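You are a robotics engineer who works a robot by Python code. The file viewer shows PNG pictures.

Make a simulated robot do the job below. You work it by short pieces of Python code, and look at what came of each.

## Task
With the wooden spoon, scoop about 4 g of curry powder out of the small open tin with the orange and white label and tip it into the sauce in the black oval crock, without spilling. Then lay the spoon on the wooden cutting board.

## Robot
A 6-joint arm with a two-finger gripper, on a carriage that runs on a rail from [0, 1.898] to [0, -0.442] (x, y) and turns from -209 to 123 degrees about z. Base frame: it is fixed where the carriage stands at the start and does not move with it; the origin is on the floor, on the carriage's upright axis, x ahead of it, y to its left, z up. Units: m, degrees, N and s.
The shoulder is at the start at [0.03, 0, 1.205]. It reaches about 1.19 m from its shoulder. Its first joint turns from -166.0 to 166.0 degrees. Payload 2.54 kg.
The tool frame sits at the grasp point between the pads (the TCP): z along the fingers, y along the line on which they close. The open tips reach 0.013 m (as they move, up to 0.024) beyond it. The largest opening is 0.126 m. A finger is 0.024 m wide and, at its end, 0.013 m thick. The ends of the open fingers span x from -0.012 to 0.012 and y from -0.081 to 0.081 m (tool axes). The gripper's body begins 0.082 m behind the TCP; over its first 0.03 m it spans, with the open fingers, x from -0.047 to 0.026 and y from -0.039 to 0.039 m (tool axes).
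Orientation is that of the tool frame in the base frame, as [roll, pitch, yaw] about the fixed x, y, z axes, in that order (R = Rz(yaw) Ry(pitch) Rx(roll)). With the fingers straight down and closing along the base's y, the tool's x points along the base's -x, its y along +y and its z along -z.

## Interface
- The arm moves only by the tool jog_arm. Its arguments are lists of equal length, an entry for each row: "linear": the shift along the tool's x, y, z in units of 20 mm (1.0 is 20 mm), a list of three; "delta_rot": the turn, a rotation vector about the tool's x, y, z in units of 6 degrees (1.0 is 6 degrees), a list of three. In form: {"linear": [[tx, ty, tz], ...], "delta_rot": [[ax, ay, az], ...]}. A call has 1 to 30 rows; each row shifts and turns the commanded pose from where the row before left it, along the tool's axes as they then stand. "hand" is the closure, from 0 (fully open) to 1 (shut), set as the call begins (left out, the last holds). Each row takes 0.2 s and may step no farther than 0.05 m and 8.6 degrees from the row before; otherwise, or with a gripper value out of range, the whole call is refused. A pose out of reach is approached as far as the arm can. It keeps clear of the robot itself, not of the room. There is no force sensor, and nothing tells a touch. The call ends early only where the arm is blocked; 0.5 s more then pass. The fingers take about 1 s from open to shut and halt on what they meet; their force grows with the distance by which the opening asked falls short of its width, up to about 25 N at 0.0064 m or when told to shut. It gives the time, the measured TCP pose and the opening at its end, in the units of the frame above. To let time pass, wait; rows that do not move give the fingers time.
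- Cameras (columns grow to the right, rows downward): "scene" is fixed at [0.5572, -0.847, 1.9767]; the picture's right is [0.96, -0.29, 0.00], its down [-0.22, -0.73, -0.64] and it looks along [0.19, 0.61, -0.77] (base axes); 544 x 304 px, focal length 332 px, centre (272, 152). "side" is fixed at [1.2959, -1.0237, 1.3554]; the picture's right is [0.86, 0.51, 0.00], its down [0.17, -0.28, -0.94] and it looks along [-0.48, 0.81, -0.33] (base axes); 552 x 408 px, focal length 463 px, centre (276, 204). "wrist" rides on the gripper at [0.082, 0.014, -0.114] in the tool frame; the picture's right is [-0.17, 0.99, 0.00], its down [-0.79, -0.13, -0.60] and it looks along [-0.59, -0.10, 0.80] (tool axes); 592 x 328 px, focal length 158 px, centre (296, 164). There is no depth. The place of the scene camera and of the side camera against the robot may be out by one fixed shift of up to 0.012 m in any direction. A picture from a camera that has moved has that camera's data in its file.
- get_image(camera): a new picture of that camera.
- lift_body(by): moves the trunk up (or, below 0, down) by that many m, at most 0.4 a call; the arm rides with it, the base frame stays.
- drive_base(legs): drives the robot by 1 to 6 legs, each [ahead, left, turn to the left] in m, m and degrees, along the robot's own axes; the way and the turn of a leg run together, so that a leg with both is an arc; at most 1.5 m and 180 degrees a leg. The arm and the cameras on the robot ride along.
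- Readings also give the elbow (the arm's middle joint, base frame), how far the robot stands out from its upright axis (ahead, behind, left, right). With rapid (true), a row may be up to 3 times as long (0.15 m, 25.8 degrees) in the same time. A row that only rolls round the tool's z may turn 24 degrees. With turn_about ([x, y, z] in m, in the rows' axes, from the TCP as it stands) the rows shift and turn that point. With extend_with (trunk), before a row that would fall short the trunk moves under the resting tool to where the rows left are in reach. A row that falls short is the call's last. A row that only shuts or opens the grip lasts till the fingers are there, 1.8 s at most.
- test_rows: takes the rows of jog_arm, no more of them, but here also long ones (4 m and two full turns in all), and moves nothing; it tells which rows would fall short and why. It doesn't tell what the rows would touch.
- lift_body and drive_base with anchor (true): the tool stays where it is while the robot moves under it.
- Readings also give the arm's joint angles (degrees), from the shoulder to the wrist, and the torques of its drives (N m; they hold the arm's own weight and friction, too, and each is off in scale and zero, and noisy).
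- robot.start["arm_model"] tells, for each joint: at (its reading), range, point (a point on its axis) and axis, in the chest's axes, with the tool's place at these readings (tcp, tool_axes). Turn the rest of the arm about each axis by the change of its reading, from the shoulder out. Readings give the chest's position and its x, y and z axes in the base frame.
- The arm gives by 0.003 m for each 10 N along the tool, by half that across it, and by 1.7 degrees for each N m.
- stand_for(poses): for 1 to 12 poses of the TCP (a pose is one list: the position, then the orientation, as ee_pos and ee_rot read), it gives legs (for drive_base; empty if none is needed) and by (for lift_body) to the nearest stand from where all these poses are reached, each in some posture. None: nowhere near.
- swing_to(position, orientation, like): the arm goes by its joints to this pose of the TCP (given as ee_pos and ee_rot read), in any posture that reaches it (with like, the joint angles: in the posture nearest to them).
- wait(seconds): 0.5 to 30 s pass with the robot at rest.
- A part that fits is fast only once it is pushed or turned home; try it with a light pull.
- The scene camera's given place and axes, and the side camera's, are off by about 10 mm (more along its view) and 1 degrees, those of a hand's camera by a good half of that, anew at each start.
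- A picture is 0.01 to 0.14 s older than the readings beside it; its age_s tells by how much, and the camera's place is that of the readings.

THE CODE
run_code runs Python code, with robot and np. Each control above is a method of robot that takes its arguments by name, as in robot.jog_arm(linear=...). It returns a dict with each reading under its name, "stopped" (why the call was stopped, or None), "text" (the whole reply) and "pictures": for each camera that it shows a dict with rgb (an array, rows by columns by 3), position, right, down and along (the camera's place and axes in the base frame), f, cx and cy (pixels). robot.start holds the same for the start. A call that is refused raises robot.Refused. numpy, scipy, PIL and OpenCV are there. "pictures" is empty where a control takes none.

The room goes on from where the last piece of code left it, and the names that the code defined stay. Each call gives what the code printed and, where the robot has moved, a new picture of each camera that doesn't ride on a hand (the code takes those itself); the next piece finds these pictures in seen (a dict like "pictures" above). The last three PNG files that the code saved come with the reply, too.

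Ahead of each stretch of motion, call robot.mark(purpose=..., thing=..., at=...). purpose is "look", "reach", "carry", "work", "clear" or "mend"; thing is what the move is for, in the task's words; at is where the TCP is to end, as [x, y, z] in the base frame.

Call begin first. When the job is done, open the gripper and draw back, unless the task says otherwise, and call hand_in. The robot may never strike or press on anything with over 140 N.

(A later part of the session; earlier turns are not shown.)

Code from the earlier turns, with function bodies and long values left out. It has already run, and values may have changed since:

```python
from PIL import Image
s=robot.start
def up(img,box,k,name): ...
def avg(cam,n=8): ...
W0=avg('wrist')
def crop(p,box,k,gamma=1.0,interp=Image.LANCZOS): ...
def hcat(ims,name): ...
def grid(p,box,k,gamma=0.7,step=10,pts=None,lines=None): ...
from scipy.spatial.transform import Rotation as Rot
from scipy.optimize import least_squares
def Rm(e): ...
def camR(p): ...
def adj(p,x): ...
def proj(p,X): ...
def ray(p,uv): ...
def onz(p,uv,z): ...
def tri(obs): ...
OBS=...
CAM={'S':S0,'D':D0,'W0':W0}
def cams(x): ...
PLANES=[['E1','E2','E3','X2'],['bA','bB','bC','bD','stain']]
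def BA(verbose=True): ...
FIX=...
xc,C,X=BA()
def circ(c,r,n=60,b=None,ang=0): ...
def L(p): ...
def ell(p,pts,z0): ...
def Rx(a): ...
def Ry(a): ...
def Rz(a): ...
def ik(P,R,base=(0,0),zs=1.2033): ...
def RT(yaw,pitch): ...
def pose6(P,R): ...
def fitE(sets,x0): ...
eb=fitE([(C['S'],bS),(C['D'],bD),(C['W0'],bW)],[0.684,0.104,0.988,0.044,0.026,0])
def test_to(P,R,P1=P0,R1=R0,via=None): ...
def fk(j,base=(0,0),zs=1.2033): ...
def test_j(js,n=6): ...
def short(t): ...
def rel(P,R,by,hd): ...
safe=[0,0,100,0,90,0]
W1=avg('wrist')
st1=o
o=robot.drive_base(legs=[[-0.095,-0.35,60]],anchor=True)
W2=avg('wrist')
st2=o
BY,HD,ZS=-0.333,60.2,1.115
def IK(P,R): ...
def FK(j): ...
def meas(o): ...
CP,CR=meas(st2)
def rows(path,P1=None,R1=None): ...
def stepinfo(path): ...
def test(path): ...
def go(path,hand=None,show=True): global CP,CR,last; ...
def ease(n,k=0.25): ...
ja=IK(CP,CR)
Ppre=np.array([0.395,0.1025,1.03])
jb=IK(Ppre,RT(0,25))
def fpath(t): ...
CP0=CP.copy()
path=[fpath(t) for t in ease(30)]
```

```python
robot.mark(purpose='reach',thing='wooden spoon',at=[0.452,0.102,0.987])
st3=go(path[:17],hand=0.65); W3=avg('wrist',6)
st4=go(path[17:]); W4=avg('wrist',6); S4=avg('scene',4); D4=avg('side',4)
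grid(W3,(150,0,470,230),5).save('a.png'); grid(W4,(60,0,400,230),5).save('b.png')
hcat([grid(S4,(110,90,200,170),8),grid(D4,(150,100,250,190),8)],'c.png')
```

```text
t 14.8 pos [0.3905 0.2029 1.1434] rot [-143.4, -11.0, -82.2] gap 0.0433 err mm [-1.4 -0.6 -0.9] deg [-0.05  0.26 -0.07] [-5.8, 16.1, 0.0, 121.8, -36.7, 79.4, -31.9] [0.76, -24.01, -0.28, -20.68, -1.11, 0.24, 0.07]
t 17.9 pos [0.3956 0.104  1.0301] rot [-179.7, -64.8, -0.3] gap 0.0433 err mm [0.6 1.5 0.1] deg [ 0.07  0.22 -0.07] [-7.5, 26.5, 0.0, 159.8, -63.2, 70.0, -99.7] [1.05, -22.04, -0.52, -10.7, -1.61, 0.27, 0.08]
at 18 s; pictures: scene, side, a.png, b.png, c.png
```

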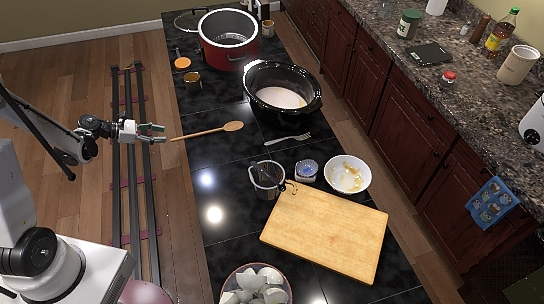

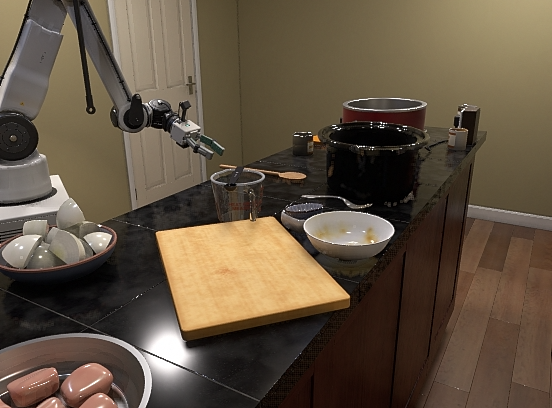

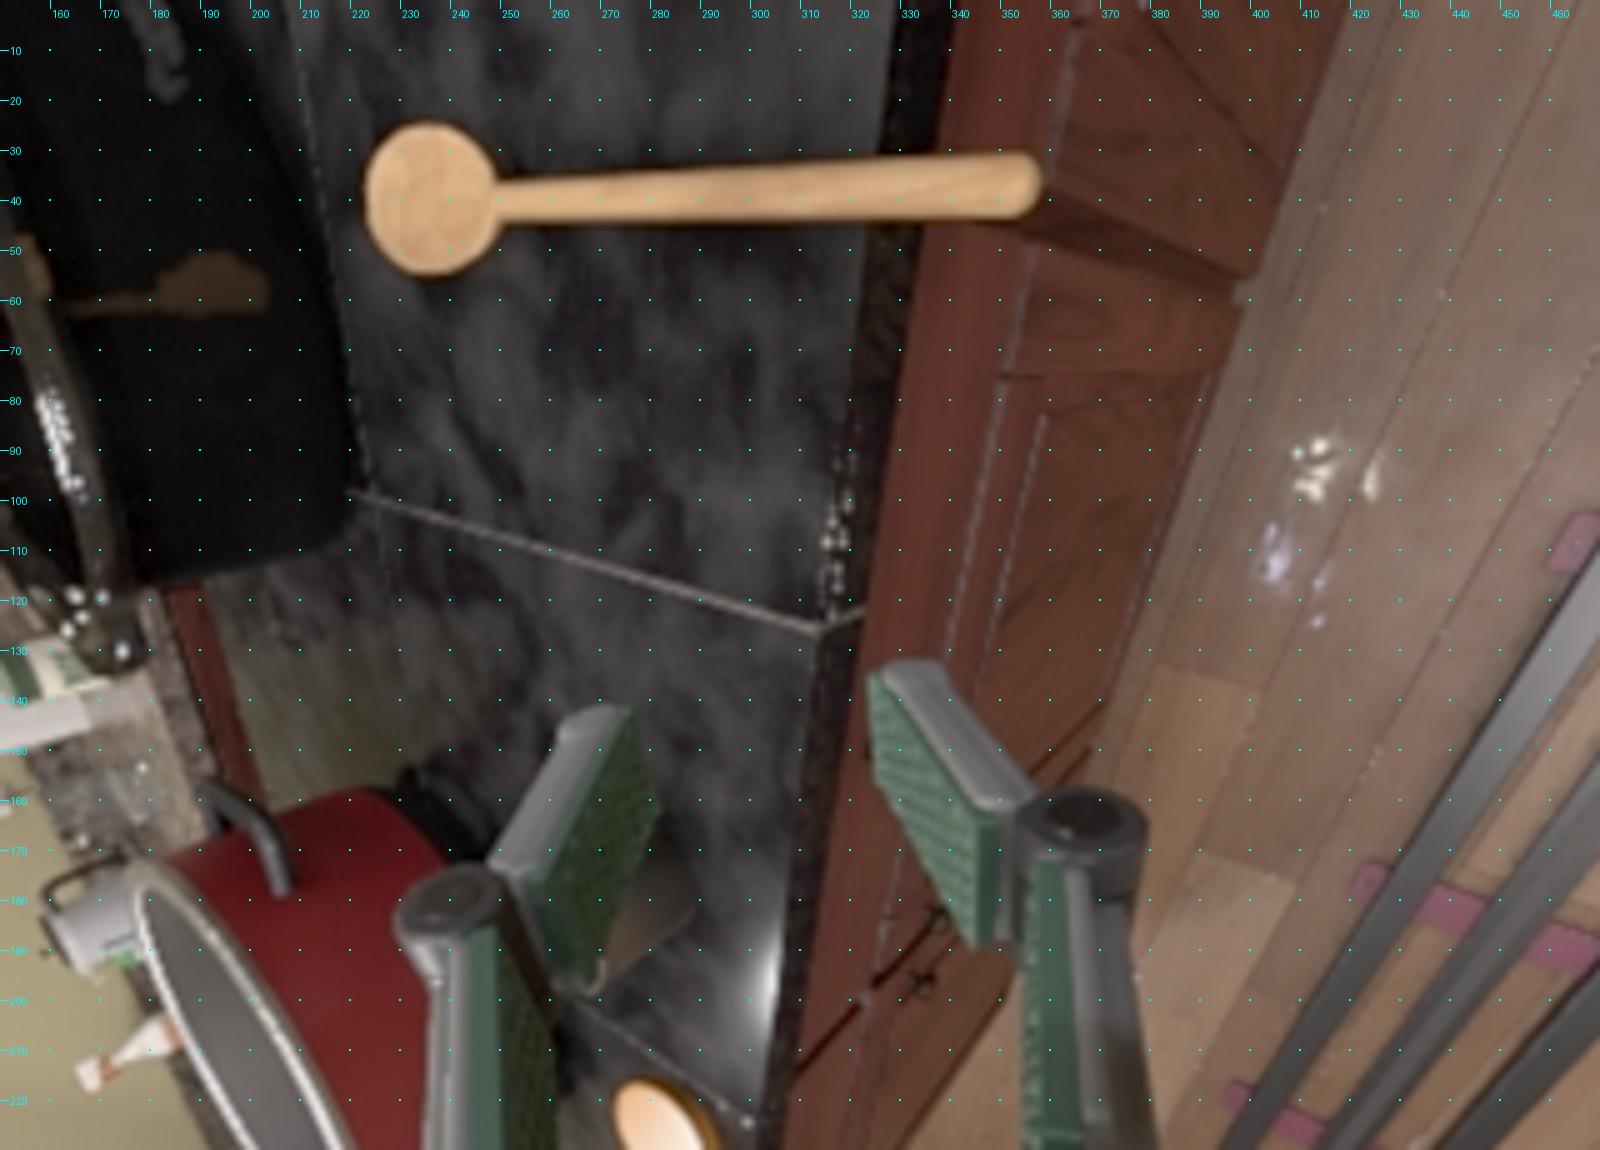

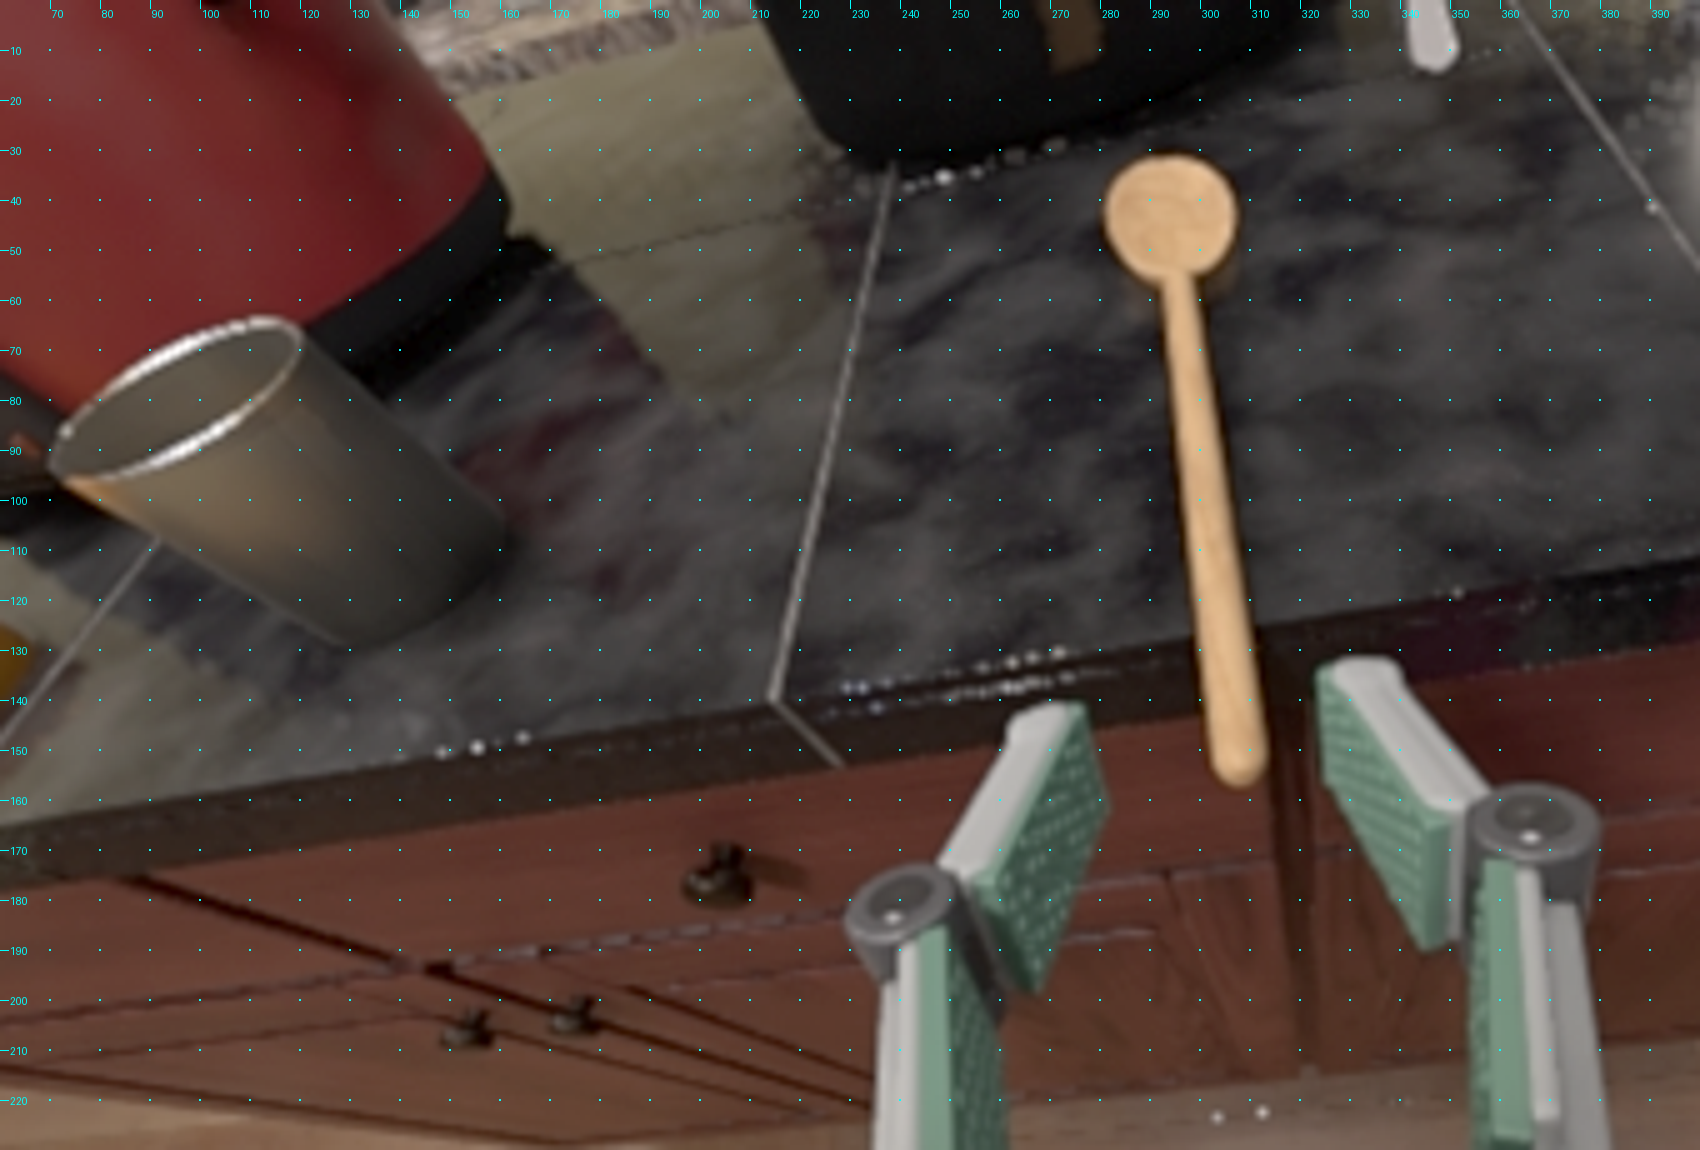

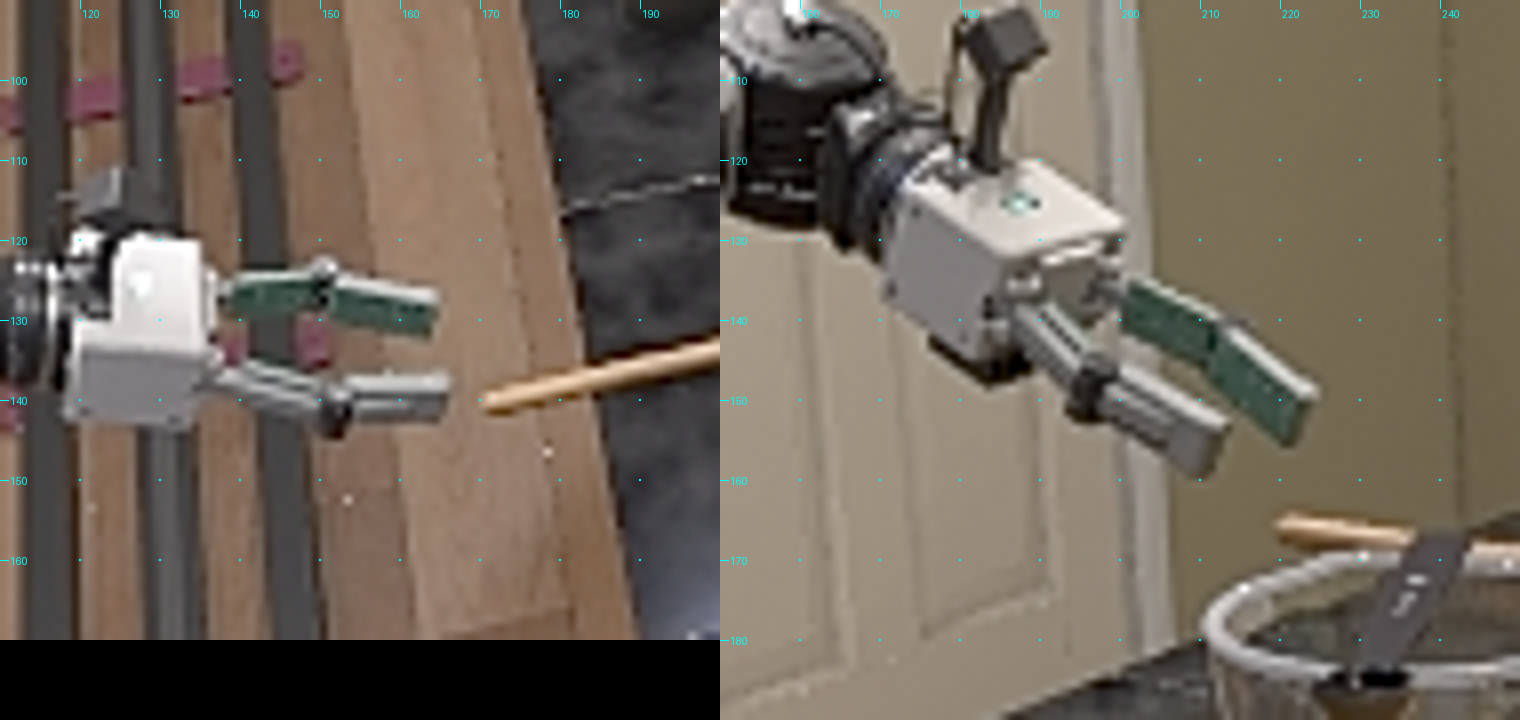

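```python
from scipy.ndimage import map_coordinates
CAM.update(W1=W1,W2=W2,W3=W3,W4=W4)
for n,d in {'hend':dict(W1=(203.5,125.5),W2=(201.6,127.4),W3=(358.6,36.7),W4=(307.8,157.4)),
 'tip':dict(W1=(247.5,207.7),W2=(245.3,208.9),W3=(223,39),W4=(293.5,30.8)),
 'tin':dict(W1=(332.3,171.8),W2=(329.6,174.2)),
 'E1':dict(W1=(388.5,118),W2=(385.5,121),W3=(300,224.5)),
 'E2':dict(W1=(264.3,138),W2=(262.2,139.8),W3=(313,126),W4=(214.5,140)),
 'E3':dict(W1=(157,153.5),W2=(155,154.6)),
 'X2':dict(W1=(287.8,211),W2=(285.7,212.3),W3=(224.8,100),W4=(237.4,38.6))}.items(): OBS[n].update(d)
OBS['tip']['S']=(244,123.6)
OBS['knob']=dict(W0=(303.5,107.5),W1=(304.3,115.8),W2=(302.4,117.8),W4=(203.4,177.5))
P4,R4=meas(st4)
FIX=[f for f in FIX if f[0] in 'SD']
g=0.0433/2
FIX+=[('D',P4+R4@[0,-g,0.023],(222.4,152.6),0.8),('S',P4+R4@[0,-g,0.023],(164.3,129.8),0.8)]
# check that the given camera pose is rigid in the tool frame
for w,st in ((W0,s),(W1,st1),(W2,st2),(W3,st3),(W4,st4)):
    P,R=meas(st); print(np.round(R.T@(w['position']-P),4),np.round(R.T@w['along'],4),np.round(R.T@w['right'],4))
xc,C,X=BA()
```

```text
[ 0.0824  0.0135 -0.1145] [-0.5899 -0.0977  0.8015] [-0.1644  0.9864 -0.0007]
[ 0.0844  0.0131 -0.1132] [-0.5892 -0.0977  0.802 ] [-0.165   0.9863 -0.0011]
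[ 0.0827  0.0131 -0.1138] [-0.5899 -0.1     0.8011] [-0.1664  0.9861  0.0005]
[ 0.0827  0.0123 -0.1143] [-0.5914 -0.0987  0.8003] [-0.1646  0.9864  0.0001]
[ 0.0823  0.0129 -0.1152] [-0.5867 -0.0986  0.8039] [-0.1655  0.9863  0.0001]
[[ 0.006   0.004  -0.009  -0.5707  0.0651  0.2734]
 [-0.0003 -0.0016 -0.0054 -0.3454  0.1322  0.6375]
 [-0.003   0.0008  0.0078  0.21   -0.4646 -0.0668]]
[[0.0075 0.0063 0.006  0.2703 0.2933 0.2448]
 [0.0065 0.0048 0.0069 0.1905 0.2418 0.2342]
 [0.001  0.0011 0.0015 0.1212 0.1434 0.2022]]
hend [0.4261 0.1    0.9845] [1.2 0.7 1.5] {'S': [-0.2, -0.0], 'D': [0.6, -0.0], 'W0': [-0.3, -0.3], 'W1': [-0.2, 0.9], 'W2': [0.5, -0.1], 'W3': [0.0, 0.0], 'W4': [0.1, 0.1]}
tip [0.7312 0.0988 0.9903] [2.1 1.1 1.5] {'S': [0.2, -0.1], 'D': [-0.1, 0.8], 'W0': [-0.8, -0.2], 'W1': [-0.8, 0.6], 'W2': [-0.3, -0.1], 'W3': [-0.3, 0.8], 'W4': [-0.2, 0.2]}
neck [0.6411 0.0995 0.987 ] [1.9 1.8 1.9] {'S': [-0.1, 0.2], 'D': [-0.0, -0.0], 'W0': [0.1, 0.2]}
tin [0.5677 0.3913 1.0469] [1.5 1.1 1.8] {'S': [-0.2, 0.1], 'D': [0.1, 0.0], 'W0': [-0.4, -0.2], 'W1': [-0.0, 0.6], 'W2': [0.3, -0.2]}
lid [0.5428 0.5884 0.9957] [2.5 3.  4.4] {'S': [0.0, -0.1], 'W0': [-0.0, -0.0]}
bA [ 0.6508 -0.4138  0.9975] [3.3 2.8 2.4] {'S': [0.2, -0.4], 'D': [-0.2, 0.0], 'W0': [0.0, -0.2]}
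bB [ 0.812  -0.2205  0.9971] [3.2 3.1 2.5] {'S': [0.5, -0.1], 'D': [-0.2, -0.5]}
bC [ 1.0872 -0.4557  0.9976] [4.6 3.6 2.5] {'S': [-0.1, -0.0], 'D': [0.0, 0.1]}
bD [ 0.9263 -0.6472  0.9974] [4.7 3.5 2.6] {'S': [0.3, 0.1], 'D': [-0.0, -0.2], 'W0': [0.1, -0.6]}
stain [ 0.8773 -0.4818  0.9977] [4.  3.2 2.6] {'S': [-0.2, 0.1], 'D': [0.1, 0.2]}
E1 [0.4819 0.5371 0.9789] [1.3 1.5 1.6] {'S': [0.0, 0.0], 'W0': [-0.6, 0.7], 'W1': [0.0, 0.3], 'W2': [0.4, -0.2], 'W3': [1.5, 0.2]}
E2 [0.4818 0.2341 0.9788] [1.1 0.7 1.5] {'S': [-0.1, -0.5], 'W0': [0.1, 0.7], 'W1': [-0.2, -0.4], 'W2': [0.3, -1.0], 'W3': [0.0, -0.2], 'W4': [0.0, -0.2]}
E3 [ 0.4813 -0.0728  0.9786] [2.  1.9 1.6] {'S': [-0.4, -0.2], 'W0': [-0.1, 0.2], 'W1': [-0.4, 0.6], 'W2': [0.4, -0.3]}
X2 [0.7854 0.2342 0.9791] [2.2 1.2 1.5] {'S': [0.3, 0.1], 'W0': [0.0, -0.6], 'W1': [0.0, 0.3], 'W2': [0.3, -0.2], 'W3': [0.1, -0.3], 'W4': [-0.0, -0.0]}
msb [ 0.7615 -0.3037  1.0783] [3.1 2.7 2.1] {'S': [-0.0, 0.2], 'D': [-0.1, -0.1], 'W0': [0.3, 0.1]}
msh [ 0.6994 -0.1742  1.0793] [2.7 2.6 1.9] {'S': [-0.2, 0.1], 'D': [0.6, 0.1], 'W0': [-0.5, -0.1]}
knob [0.4877 0.341  0.8575] [1.5 1.3 2.8] {'W0': [-0.5, -0.6], 'W1': [-0.0, 0.4], 'W2': [0.5, -0.1], 'W4': [0.0, -0.1]}
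D [-0.7 -0.7]
D [0.  0.4]
S [0.9 0.6]
D [-0.6  0. ]
S [0.3 0.6]
at 18 s; pictures: none, as the robot has not moved
```

```python
def samp(img,uv): return map_coordinates(img,[uv[...,1]-0.5,uv[...,0]-0.5],order=3,mode='nearest')
def lum(p): return p['f32']@[0.4,0.45,0.15]
def normals(E,cen=None):
    T=np.gradient(E,axis=0); N=np.c_[T[:,1],-T[:,0]]; N/=np.linalg.norm(N,axis=1)[:,None]
    if cen is not None and np.mean(np.sum(N*(E-cen),1))<0: N=-N
    return N
def edges(img,E,N,mode='fall',w=2.5,thr=8):
    ts=np.arange(-w,w+.01,0.05); pr=samp(img,E[:,None,:]+ts[None,:,None]*N[:,None,:])
    g={'fall':-np.gradient(pr,ts,axis=1),'rise':np.gradient(pr,ts,axis=1),'ridge':pr-pr.mean(1,keepdims=True)}[mode]
    k=g.argmax(1); ok=(k>2)&(k<len(ts)-3)&(g.max(1)>thr)
    return E+ts[k][:,None]*N,ok
def bowl_pts(b,t):  # cx,cy,cz,a,b,yaw,pitch,roll
    P=np.c_[b[3]*np.cos(t),b[4]*np.sin(t),0*t]
    return P@(Rz(b[5])@Ry(b[6])@Rx(b[7])).T+b[:3]
def handle_sil(p,h,xs,sg): # y0,z0 at x=.45 ; y1,z1 at x=.63 ; r0,r1
    u=(xs-0.45)/0.18; A=np.c_[xs,h[0]+(h[2]-h[0])*u,h[1]+(h[3]-h[1])*u]; r=h[4]+(h[5]-h[4])*u
    n=np.cross([1,0,0],A-p['position']); n/=np.linalg.norm(n,axis=1)[:,None]
    return A+sg*r[:,None]*n
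tb=np.radians(np.linspace(-150,150,40)); tt=np.radians(np.arange(0,360,10)); 
def tin_pts(t,a): return np.c_[t[0]+t[3]*np.cos(a),t[1]+t[3]*np.sin(a),t[2]+0*a]
bw=np.array([0.686,0.099,0.989,0.044,0.028,0,0,0]); hd=np.array([0.1,0.985,0.0995,0.987,0.0065,0.006]); tn=np.array([0.5677,0.3913,1.047,0.0345])
def collect(C):
    ED=[]
    for c in CAM:
        p=C[c]; img=lum(CAM[c])
        if c in('S','D','W0','W3','W4'):
            E=proj(p,bowl_pts(bw,tb)); N=normals(E,E.mean(0)); Q,ok=edges(img,E,N); ED.append((c,'bowl',tb[ok],Q[ok],N[ok]))
        if c in('W0','W3','W4'):
            xs=np.linspace(0.44,0.63,16)
            for sg in(1,-1):
                E=proj(p,handle_sil(p,hd,xs,sg)); N=normals(E,proj(p,handle_sil(p,hd,xs,0))); Q,ok=edges(img,E,N); ED.append((c,('h',sg),xs[ok],Q[ok],N[ok]))
        if c in('W0','W1','W2','W4','S'):
            E=proj(p,tin_pts(tn,tt)); N=normals(E,E.mean(0)); Q,ok=edges(CAM[c]['f32'][...,2],E,N,'ridge',2.0); ED.append((c,'tin',tt[ok],Q[ok],N[ok]))
    return ED
def BA2(ED):
    names=[n for n in OBS if n not in('tip','neck','tin')]; wn=[c for c in CAM if c[0]=='W']
    x0=np.r_[xc,np.zeros(6*len(wn)),bw,hd,tn,0,np.array([X[n] for n in names]).ravel()]
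    def unpack(x):
        C=cams(x); i=18
        for c in wn: C[c]=adj(C[c],x[i:i+6]); i+=6
        return C,x[i:i+8],x[i+8:i+14],x[i+14:i+18],x[i+18],dict(zip(names,x[i+19:].reshape(-1,3)))
    def res(x):
        C,b,h,t,bias,XX=unpack(x); r=[]
        for n in names:
            for c,uv in OBS[n].items(): r+=list((proj(C[c],XX[n])-uv)/0.4)
        for c,Xi,uv,sg in FIX: r+=list((proj(C[c],Xi)-uv)/sg)
        r+=list(x[0:3]/0.012)+list(x[3:6]/0.7)+list(x[6:9]/0.012)+list(x[9:12]/0.7)+list(x[12:15]/0.004)+list(x[15:18]/0.45)
        r+=list((x[18:18+6*len(wn)].reshape(-1,6)/[.0007,.0007,.0007,.12,.12,.12]).ravel())
        for pl in PLANES:
            z=np.array([XX[n][2] for n in pl]); r+=list((z-z.mean())/0.0005)
        for c,k,a,Q,N in ED:
            P=bowl_pts(b,a) if k=='bowl' else tin_pts(t,a) if k=='tin' else handle_sil(C[c],h,a,k[1])
            r+=list((np.sum((proj(C[c],P)-Q)*N,1)+(0 if k=='tin' else bias))/0.5)
        r+=[b[5]/3,b[7]/3,b[6]/5,bias/0.3]
        return np.array(r)
    o=least_squares(res,x0,loss='soft_l1',x_scale='jac')
    return o.x[:18],unpack(o.x)
for it in range(3):
    ED=collect(C); xc,(C,bw,hd,tn,bias,XX)=BA2(ED); X.update(XX)
print(np.round(xc.reshape(3,6),4)); print('bowl',bw.round(4),'\nhandle',hd.round(4),'\ntin',tn.round(4),'bias',bias)
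for n in('hend','E1','E2','E3','X2','bA','bB','bC','bD'): print(n,X[n].round(4))
tf=np.radians(np.linspace(0,360,60)); xs=np.linspace(0.43,0.64,5)
def ov(c): return [proj(C[c],bowl_pts(bw,tf)),proj(C[c],tin_pts(tn,tf)),proj(C[c],tin_pts([tn[0],tn[1],X['E2'][2],tn[3]],tf))]+[proj(C[c],handle_sil(C[c],hd,xs,sg)) for sg in(1,-1)]
hcat([grid(C['W3'],(215,15,265,65),14,1,lines=ov('W3')),grid(C['W4'],(270,22,320,72),14,1,lines=ov('W4'))],'a.png')
hcat([grid(C['W4'],(60,55,170,140),8,1,lines=ov('W4')),grid(C['W1'],(310,140,355,190),14,1,lines=ov('W1'))],'b.png')
def contrast(p,box,k,lo,hi):
    x0,y0,x1,y1=box; a=np.clip((p['f32'][y0:y1,x0:x1]@[.33,.33,.33]-lo)/(hi-lo),0,1)*255
    return Image.fromarray(a.astype(np.uint8)).resize(((x1-x0)*k,(y1-y0)*k),Image.BICUBIC).convert('RGB')
hcat([contrast(W3,(215,15,265,65),14,140,200),contrast(W4,(270,22,320,72),14,140,200)],'c.png')
```

```text
[[ 0.0037  0.0031 -0.0094 -0.5672  0.1802  0.1762]
 [ 0.0028  0.0015 -0.0064 -0.2173  0.0608  0.4271]
 [-0.0041  0.0011  0.0077  0.2848 -0.2098 -0.1282]]
bowl [ 0.6859  0.1005  0.9887  0.0431  0.0247 -0.0032 -1.7455  5.3098] 
handle [0.0996 0.9848 0.1007 0.9869 0.0063 0.0054] 
tin [0.5682 0.3916 1.0484 0.0351] bias 0.18391551718270766
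hend [0.4262 0.1001 0.9838]
E1 [0.4819 0.5386 0.9776]
E2 [0.482  0.2345 0.9777]
E3 [ 0.4819 -0.0718  0.9775]
X2 [0.7862 0.235  0.9778]
bA [ 0.6514 -0.4121  0.9951]
bB [ 0.8128 -0.2177  0.9949]
bC [ 1.0894 -0.4531  0.9953]
bD [ 0.9286 -0.6459  0.9949]
at 18 s; pictures: a.png, b.png, c.png
```

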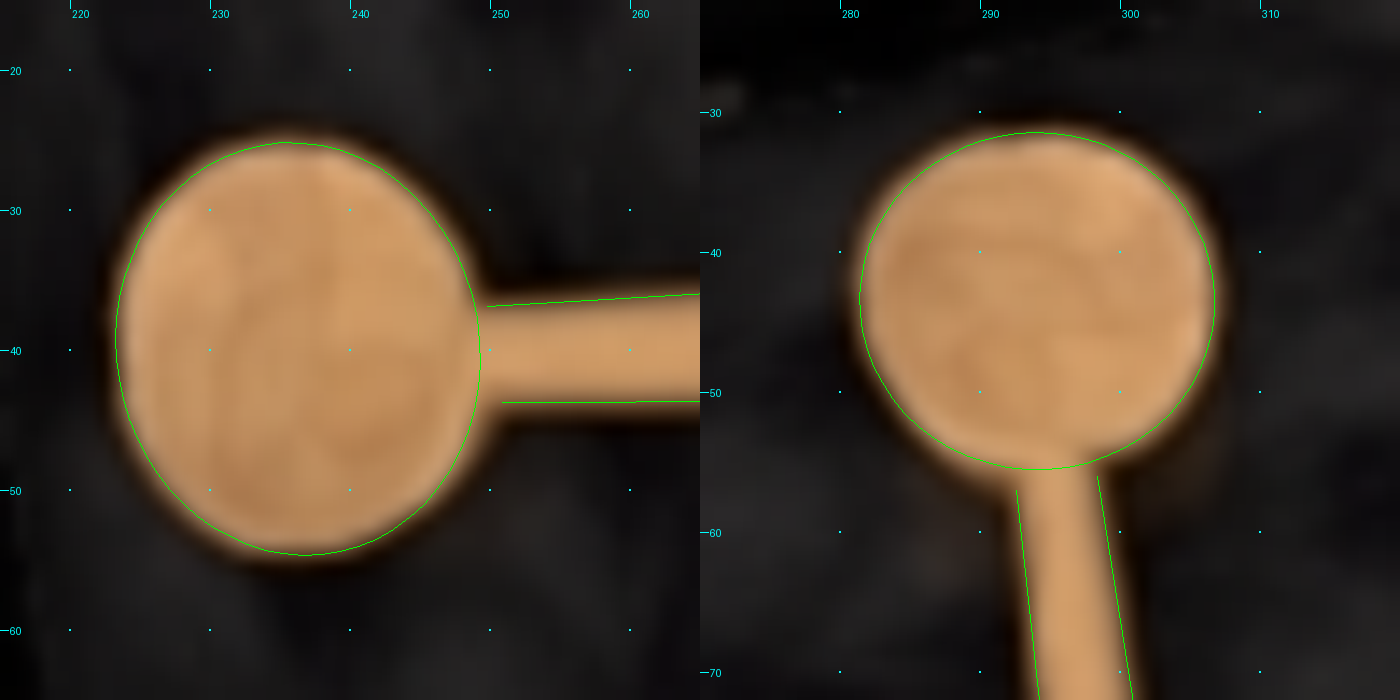

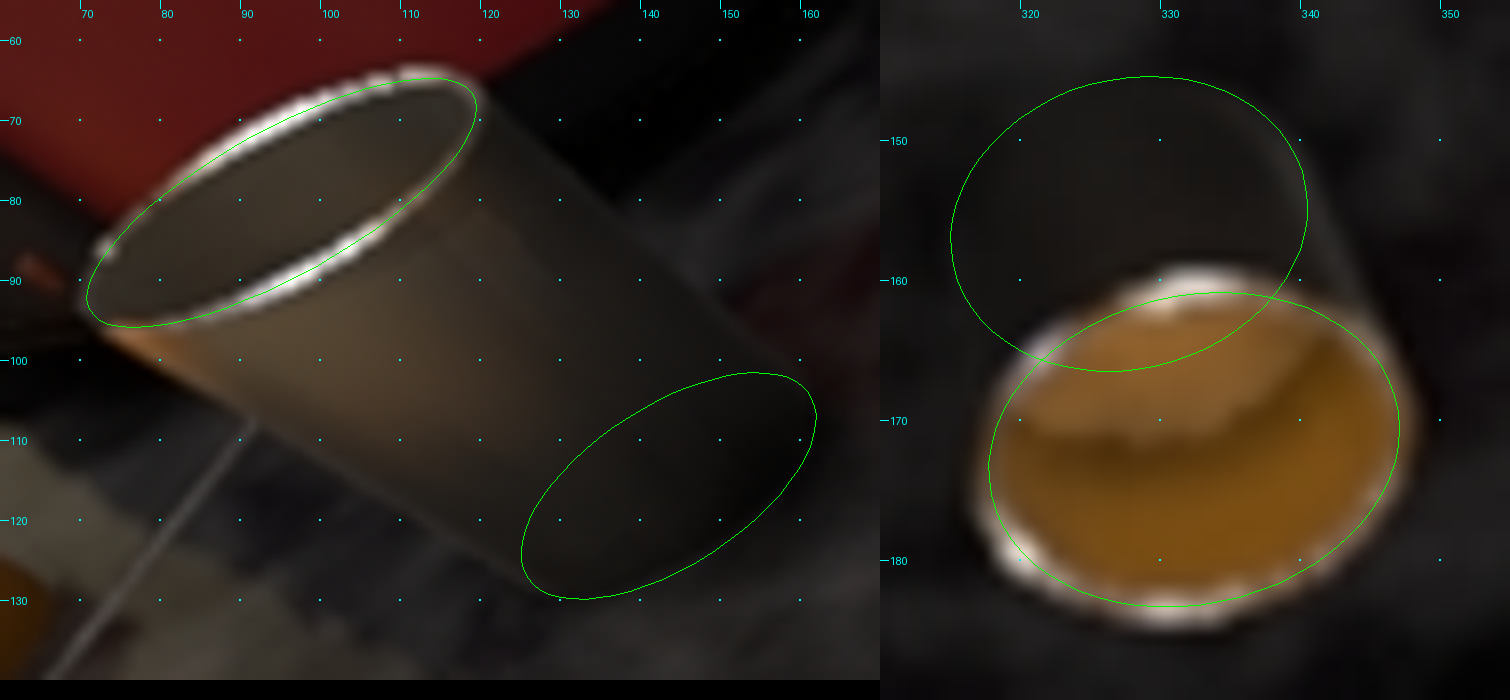

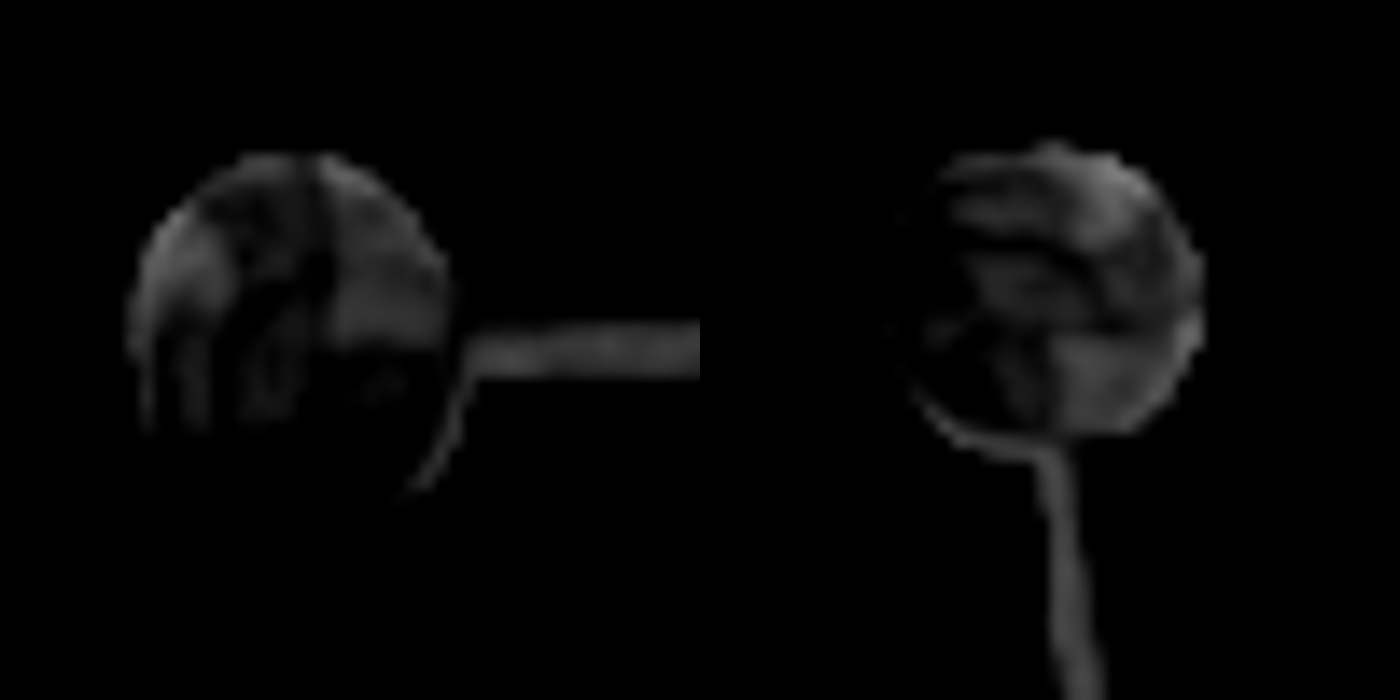

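```python
Dm=avg('side',24); Sm=avg('scene',24)
np.set_printoptions(linewidth=220)
def show(p,x0,x1,y0,y1):
    for y in range(y0,y1): print(y,' '.join('%3d,%3d,%3d |'%tuple(p['f32'][y,x]) for x in range(x0,x1)))
show(Dm,306,314,139,157); print(); show(Dm,448,458,130,150)
print('lid',Dm['f32'][138,315],Dm['f32'][142,316],Sm['f32'][63,182],Sm['f32'][68,182])
def norm(p,box,k,gain):
    x0,y0,x1,y1=box; a=np.clip(p['f32'][y0:y1,x0:x1]*gain,0,255).astype(np.uint8)
    return Image.fromarray(a).resize(((x1-x0)*k,(y1-y0)*k),Image.BICUBIC)
hcat([norm(Dm,(288,126,322,160),16,2.0),norm(Dm,(442,122,476,156),16,1.6),norm(Sm,(254,12,284,46),16,1.5)],'a.png')
grid(W0,(430,180,550,250),10,0.8).save('b.png')
```

```text
139  35, 29, 24 |  35, 28, 22 |  37, 28, 22 |  37, 27, 21 |  37, 24, 16 |  39, 19,  3 |  56, 19,  0 | 201,141, 75 |
140  34, 27, 21 |  34, 25, 17 |  38, 26, 15 |  38, 23, 11 |  41, 23,  9 |  55, 32, 12 |  73, 39,  4 | 191,140, 85 |
141  33, 25, 18 |  42, 30, 19 |  61, 45, 28 |  58, 39, 19 |  58, 38, 18 |  63, 42, 21 |  91, 65, 38 |  92, 57, 20 |
142  31, 24, 17 |  37, 26, 14 |  78, 63, 45 |  69, 53, 33 |  95, 79, 59 | 114, 99, 80 | 130,113, 94 |  94, 72, 50 |
143  28, 22, 16 |  56, 47, 37 | 108, 98, 83 |  93, 82, 65 |  92, 81, 64 | 100, 89, 72 | 121,108, 92 |  74, 58, 42 |
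144  25, 20, 14 |  49, 42, 33 |  98, 90, 77 |  86, 77, 62 |  90, 80, 63 | 100, 89, 72 | 121,108, 92 |  54, 39, 26 |
145  25, 20, 14 |  48, 42, 33 |  96, 88, 76 |  90, 79, 63 |  88, 75, 56 |  86, 71, 51 |  86, 71, 53 |  74, 59, 46 |
146  26, 20, 14 |  58, 52, 43 |  96, 86, 73 |  53, 40, 22 |  55, 38, 17 |  65, 46, 24 |  85, 67, 48 |  62, 48, 34 |
147  24, 19, 12 |  56, 50, 41 |  91, 81, 68 |  56, 42, 24 |  53, 36, 16 |  63, 46, 26 |  97, 81, 64 |  65, 52, 39 |
148  23, 18, 12 |  52, 46, 38 |  84, 75, 63 |  54, 43, 28 |  79, 67, 50 |  91, 78, 62 | 108, 97, 83 |  66, 56, 43 |
149  23, 18, 12 |  48, 43, 35 |  75, 68, 58 |  72, 64, 51 |  74, 65, 52 |  84, 75, 61 | 100, 91, 78 |  52, 43, 32 |
150  22, 17, 12 |  47, 41, 34 |  70, 64, 54 |  64, 57, 46 |  68, 60, 48 |  81, 71, 58 |  99, 90, 77 |  52, 43, 32 |
151  22, 17, 12 |  45, 39, 32 |  67, 60, 49 |  67, 58, 46 |  71, 60, 47 |  64, 52, 38 |  56, 44, 30 |  47, 38, 25 |
152  20, 15, 10 |  29, 22, 14 |  43, 33, 22 |  30, 18,  6 |  37, 24, 11 |  42, 29, 15 |  39, 26, 13 |  50, 41, 29 |
153  21, 16, 11 |  27, 19, 12 |  33, 24, 14 |  28, 18,  7 |  30, 20,  9 |  25, 14,  4 |  21, 12,  2 |  58, 50, 40 |
154  19, 15, 11 |  20, 15, 10 |  20, 14,  7 |  20, 14,  7 |  19, 12,  6 |  16,  9,  2 |  38, 32, 25 |  41, 35, 26 |
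155  11,  8,  5 |  11,  8,  5 |  16, 12,  9 |  22, 18, 14 |  23, 19, 15 |  34, 29, 24 |  27, 22, 15 |  37, 31, 23 |
156  30, 27, 25 |  31, 28, 25 |  31, 27, 24 |  28, 24, 21 |  30, 26, 22 |  28, 24, 19 |  34, 28, 22 |  42, 36, 28 |

130  79, 69, 55 | 123,112,100 | 130,118,108 | 159,146,137 | 127,113,103 | 106, 91, 80 |  72, 56, 44 | 149,132,119 | 108, 89, 75 |  60, 40, 23 |
131  81, 69, 54 | 125,110, 97 | 132,117,106 | 122,108, 99 | 115,102, 94 | 118,106, 97 | 114,102, 92 | 107, 94, 85 | 134,122,111 | 136,123,111 |
132  94, 80, 63 |  66, 45, 28 |  94, 71, 57 | 113, 92, 79 | 112, 93, 81 | 125,108, 97 | 117,102, 91 | 106, 93, 84 |  94, 84, 75 |  87, 78, 70 |
133  92, 77, 59 |  77, 54, 34 |  64, 36, 17 |  63, 36, 18 |  61, 35, 18 |  61, 36, 20 |  66, 44, 30 |  74, 57, 45 |  96, 85, 76 |  88, 79, 72 |
134  94, 80, 63 | 140,121,102 | 100, 77, 58 |  76, 51, 32 |  60, 35, 17 |  60, 34, 17 |  56, 32, 15 |  59, 40, 27 |  94, 82, 73 |  86, 77, 70 |
135  93, 80, 63 | 139,124,106 | 139,123,106 | 135,119,104 | 135,118,103 | 121,103, 88 | 104, 86, 71 |  96, 81, 69 |  86, 75, 66 |  83, 75, 68 |
136  78, 64, 45 |  91, 76, 58 | 128,116,101 | 119,108, 95 | 115,104, 92 | 116,105, 92 | 117,106, 93 | 110,100, 89 |  80, 72, 64 |  81, 73, 66 |
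137  80, 64, 46 |  98, 82, 65 | 125,113, 99 | 115,105, 93 | 111,102, 90 | 109,100, 88 | 112,103, 92 |  90, 82, 73 |  74, 67, 60 |  79, 72, 65 |
138  85, 71, 54 | 119,106, 90 | 120,109, 96 | 112,103, 91 | 110,101, 90 | 108, 99, 88 | 111,102, 92 |  85, 78, 69 |  73, 66, 59 |  77, 70, 64 |
139 106, 93, 78 | 125,113, 99 | 113,103, 91 | 109,100, 88 | 107, 98, 87 | 105, 96, 85 | 111,102, 92 |  72, 65, 57 |  72, 65, 59 |  75, 68, 61 |
140  74, 62, 48 | 120,108, 95 | 107, 98, 86 | 104, 95, 84 | 104, 95, 84 | 102, 93, 82 | 107, 99, 89 |  69, 62, 55 |  70, 63, 57 |  74, 67, 61 |
141  83, 71, 58 | 116,105, 92 | 103, 94, 83 | 101, 92, 82 | 100, 92, 81 |  99, 91, 81 | 106, 98, 89 |  60, 53, 47 |  67, 60, 54 |  70, 64, 58 |
142  85, 73, 60 | 109, 99, 87 | 100, 92, 81 |  97, 89, 79 |  98, 90, 80 |  98, 90, 80 | 101, 94, 86 |  59, 52, 46 |  66, 60, 54 |  68, 62, 56 |
143 105, 94, 81 | 105, 95, 83 | 100, 91, 80 |  97, 89, 79 |  96, 88, 78 |  96, 88, 79 |  94, 87, 79 |  56, 50, 44 |  64, 58, 53 |  67, 60, 55 |
144  96, 83, 69 | 107, 95, 82 | 104, 93, 81 |  98, 88, 77 |  96, 88, 77 |  96, 87, 78 |  90, 83, 76 |  55, 49, 44 |  61, 55, 50 |  63, 57, 51 |
145  45, 28, 12 |  58, 40, 24 |  78, 61, 46 |  93, 78, 65 | 105, 92, 81 | 102, 91, 82 |  75, 67, 60 |  54, 49, 43 |  58, 53, 48 |  60, 54, 49 |
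146  42, 25, 11 |  45, 25, 10 |  45, 24,  9 |  44, 24,  9 |  44, 25, 12 |  49, 35, 24 |  49, 40, 32 |  52, 46, 41 |  53, 48, 44 |  54, 49, 44 |
147  55, 43, 33 |  56, 41, 30 |  51, 34, 23 |  49, 31, 19 |  46, 28, 16 |  43, 28, 18 |  47, 37, 31 |  47, 42, 37 |  47, 43, 39 |  47, 43, 38 |
148  42, 35, 27 |  52, 44, 38 |  54, 45, 39 |  50, 40, 34 |  49, 39, 32 |  49, 39, 33 |  50, 43, 39 |  46, 42, 38 |  46, 42, 38 |  47, 43, 38 |
149  47, 41, 34 |  29, 24, 19 |  32, 26, 23 |  36, 31, 28 |  41, 36, 33 |  46, 41, 38 |  48, 44, 41 |  46, 43, 40 |  48, 44, 40 |  47, 43, 39 |
lid [223.29166667 141.5         43.875     ] [52.41666667 18.04166667  0.        ] [225.25       150.54166667  71.75      ] [47.16666667  8.5         0.        ]
at 18 s; pictures: a.png, b.png
```

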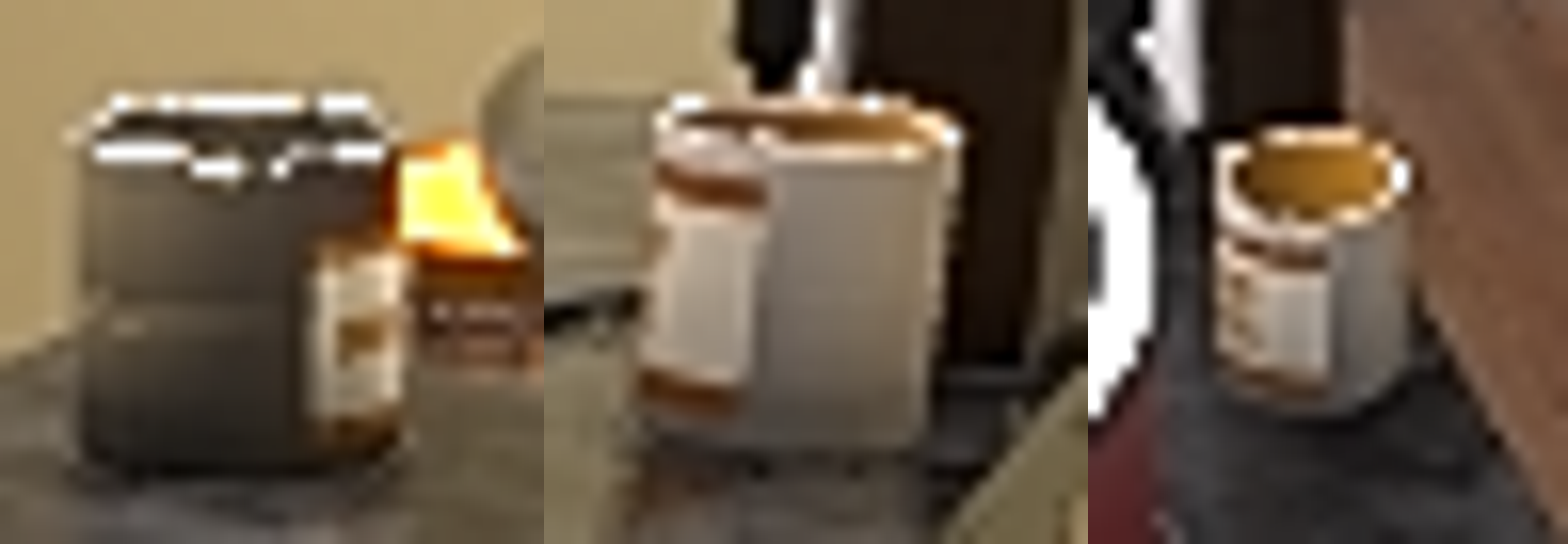

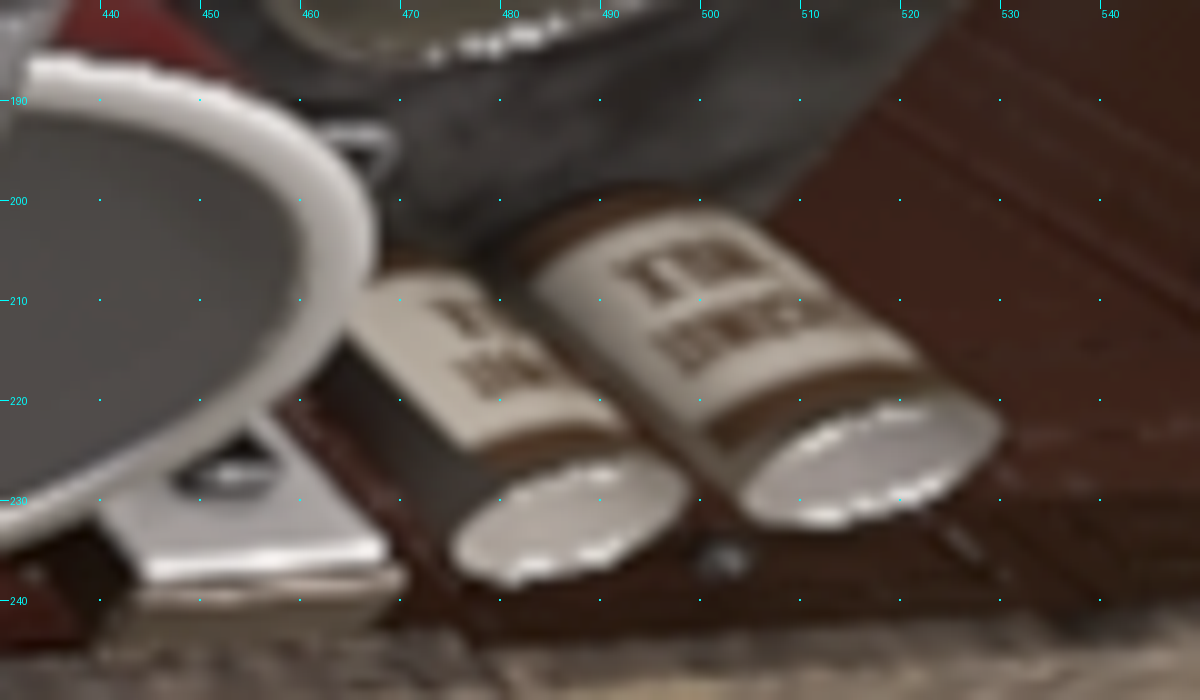

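```python
WT=dict(position=np.array([0.0827,0.0130,-0.1143]),right=np.array([-0.165,0.9863,0]),down=np.array([-0.7906,-0.1322,-0.5979]),along=np.array([-0.5896,-0.0986,0.8017]),f=158.3,cx=296.,cy=164.)
WTc=adj(WT,xc[12:18]); print(WTc['position'])
def onx(uv,x):
    d=ray(WTc,uv); return (WTc['position']+d*(x-WTc['position'][0])/d[0]).round(4)
print('gap .0433')
for uv,x in (((276.5,141.5),.012),((258,176),.012),((282,161.5),-.012),((267,199),-.012),((323.7,135),.012),((345,165),.012),((325,156),-.012),((345,190),-.012),((240,181),.016),((367,163.5),.016)): print(uv,onx(uv,x))
print('gap .125')
for uv,x in (((224.5,154.3),.012),((216,190),.012),((235,174.5),-.012),((228,212),-.012),((384.5,131),.012),((393,167.5),.012),((388,192),-.012),((198,200),.016),((420,172),.016)): print(uv,onx(uv,x))
grid(W4,(215,120,395,270),8).save('a.png')
```

```text
[ 0.07799361  0.00802561 -0.10874335]
gap .0433
(276.5, 141.5) [ 0.012  -0.0218  0.021 ]
(258, 176) [ 0.012  -0.0299 -0.0261]
(282, 161.5) [-0.012  -0.0221  0.0225]
(267, 199) [-0.012  -0.0303 -0.0259]
(323.7, 135) [0.012  0.0214 0.02  ]
(345, 165) [ 0.012   0.0289 -0.0262]
(325, 156) [-0.012   0.0214  0.0219]
(345, 190) [-0.012   0.0294 -0.0256]
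(240, 181) [ 0.016  -0.039  -0.0338]
(367, 163.5) [ 0.016   0.0402 -0.0324]
gap .125
(224.5, 154.3) [ 0.012  -0.069   0.0112]
(216, 190) [ 0.012  -0.0569 -0.0351]
(235, 174.5) [-0.012  -0.0688  0.011 ]
(228, 212) [-0.012  -0.0593 -0.0345]
(384.5, 131) [0.012  0.0695 0.0112]
(393, 167.5) [ 0.012   0.0549 -0.0343]
(388, 192) [-0.012   0.0572 -0.0318]
(198, 200) [ 0.016  -0.0613 -0.0464]
(420, 172) [ 0.016   0.0626 -0.0448]
at 18 s; pictures: a.png
```

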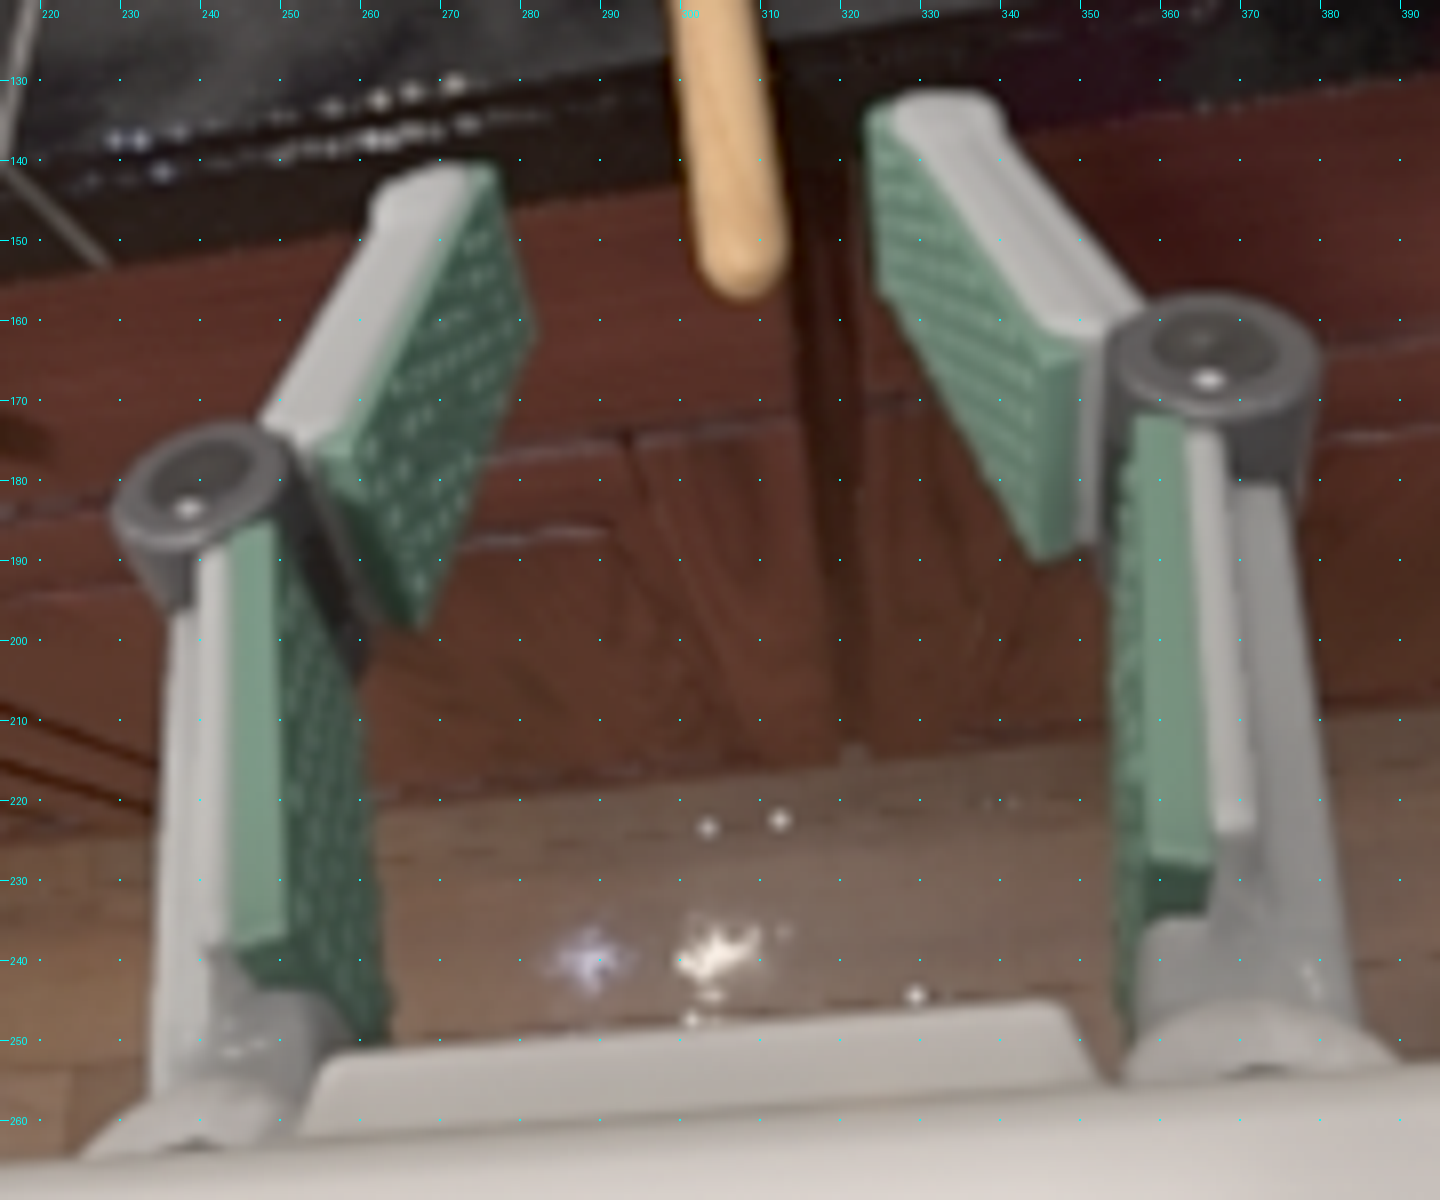

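```python
from scipy.interpolate import CubicSpline, PchipInterpolator
from scipy.spatial.transform import Slerp
def spline(keys,n,k=0.3,w=0.15):
    # keys: list of (P,R) after the current commanded pose
    Ps=np.array([CP]+[np.array(p,float) for p,_ in keys]); Rs=[CR]+[r for _,r in keys]
    d=[np.linalg.norm(Ps[i+1]-Ps[i])+w*Rot.from_matrix(Rs[i].T@Rs[i+1]).magnitude() for i in range(len(keys))]
    u=np.r_[0,np.cumsum(d)]/np.sum(d); f=PchipInterpolator(u,Ps); sl=Slerp(u/u[-1],Rot.from_matrix(Rs))
    return [(f(t),sl(min(t,1.0)).as_matrix()) for t in ease(n,k)]
Pg=np.array([0.559,0.1003,1.0020]); Rg=RT(0.3,28)
path=spline([([0.50,0.1005,1.025],RT(0.3,28)),(Pg,Rg)],12)
print(stepinfo(path),test(path))
robot.mark(purpose='reach',thing='wooden spoon',at=Pg.tolist())
st5=go(path); W5=avg('wrist',6); D5=avg('side',4); S5=avg('scene',4)
c5=adj(W5,xc[12:18]); C['W5']=c5
xs=np.linspace(0.50,0.64,5)
grid(c5,(215,10,395,230),6,lines=ov('W5')).save('a.png')
hcat([grid(S5,(150,100,250,160),7),grid(D5,(200,120,310,190),7)],'b.png')
```

```text
(12, np.float64(18.5), np.float64(0.5)) every row is in reach
t 20.6 pos [0.5597 0.1008 1.0028] rot [179.8, -61.9, 0.2] gap 0.0433 err mm [0.7 0.5 0.8] deg [-0.09  0.1  -0.28] [9.9, 34.4, 0.0, 154.8, -55.4, 55.6, -111.4] [1.3, -27.41, -0.12, -12.69, -1.18, -0.1, 0.03]
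at 21 s; pictures: scene, side, a.png, b.png
```

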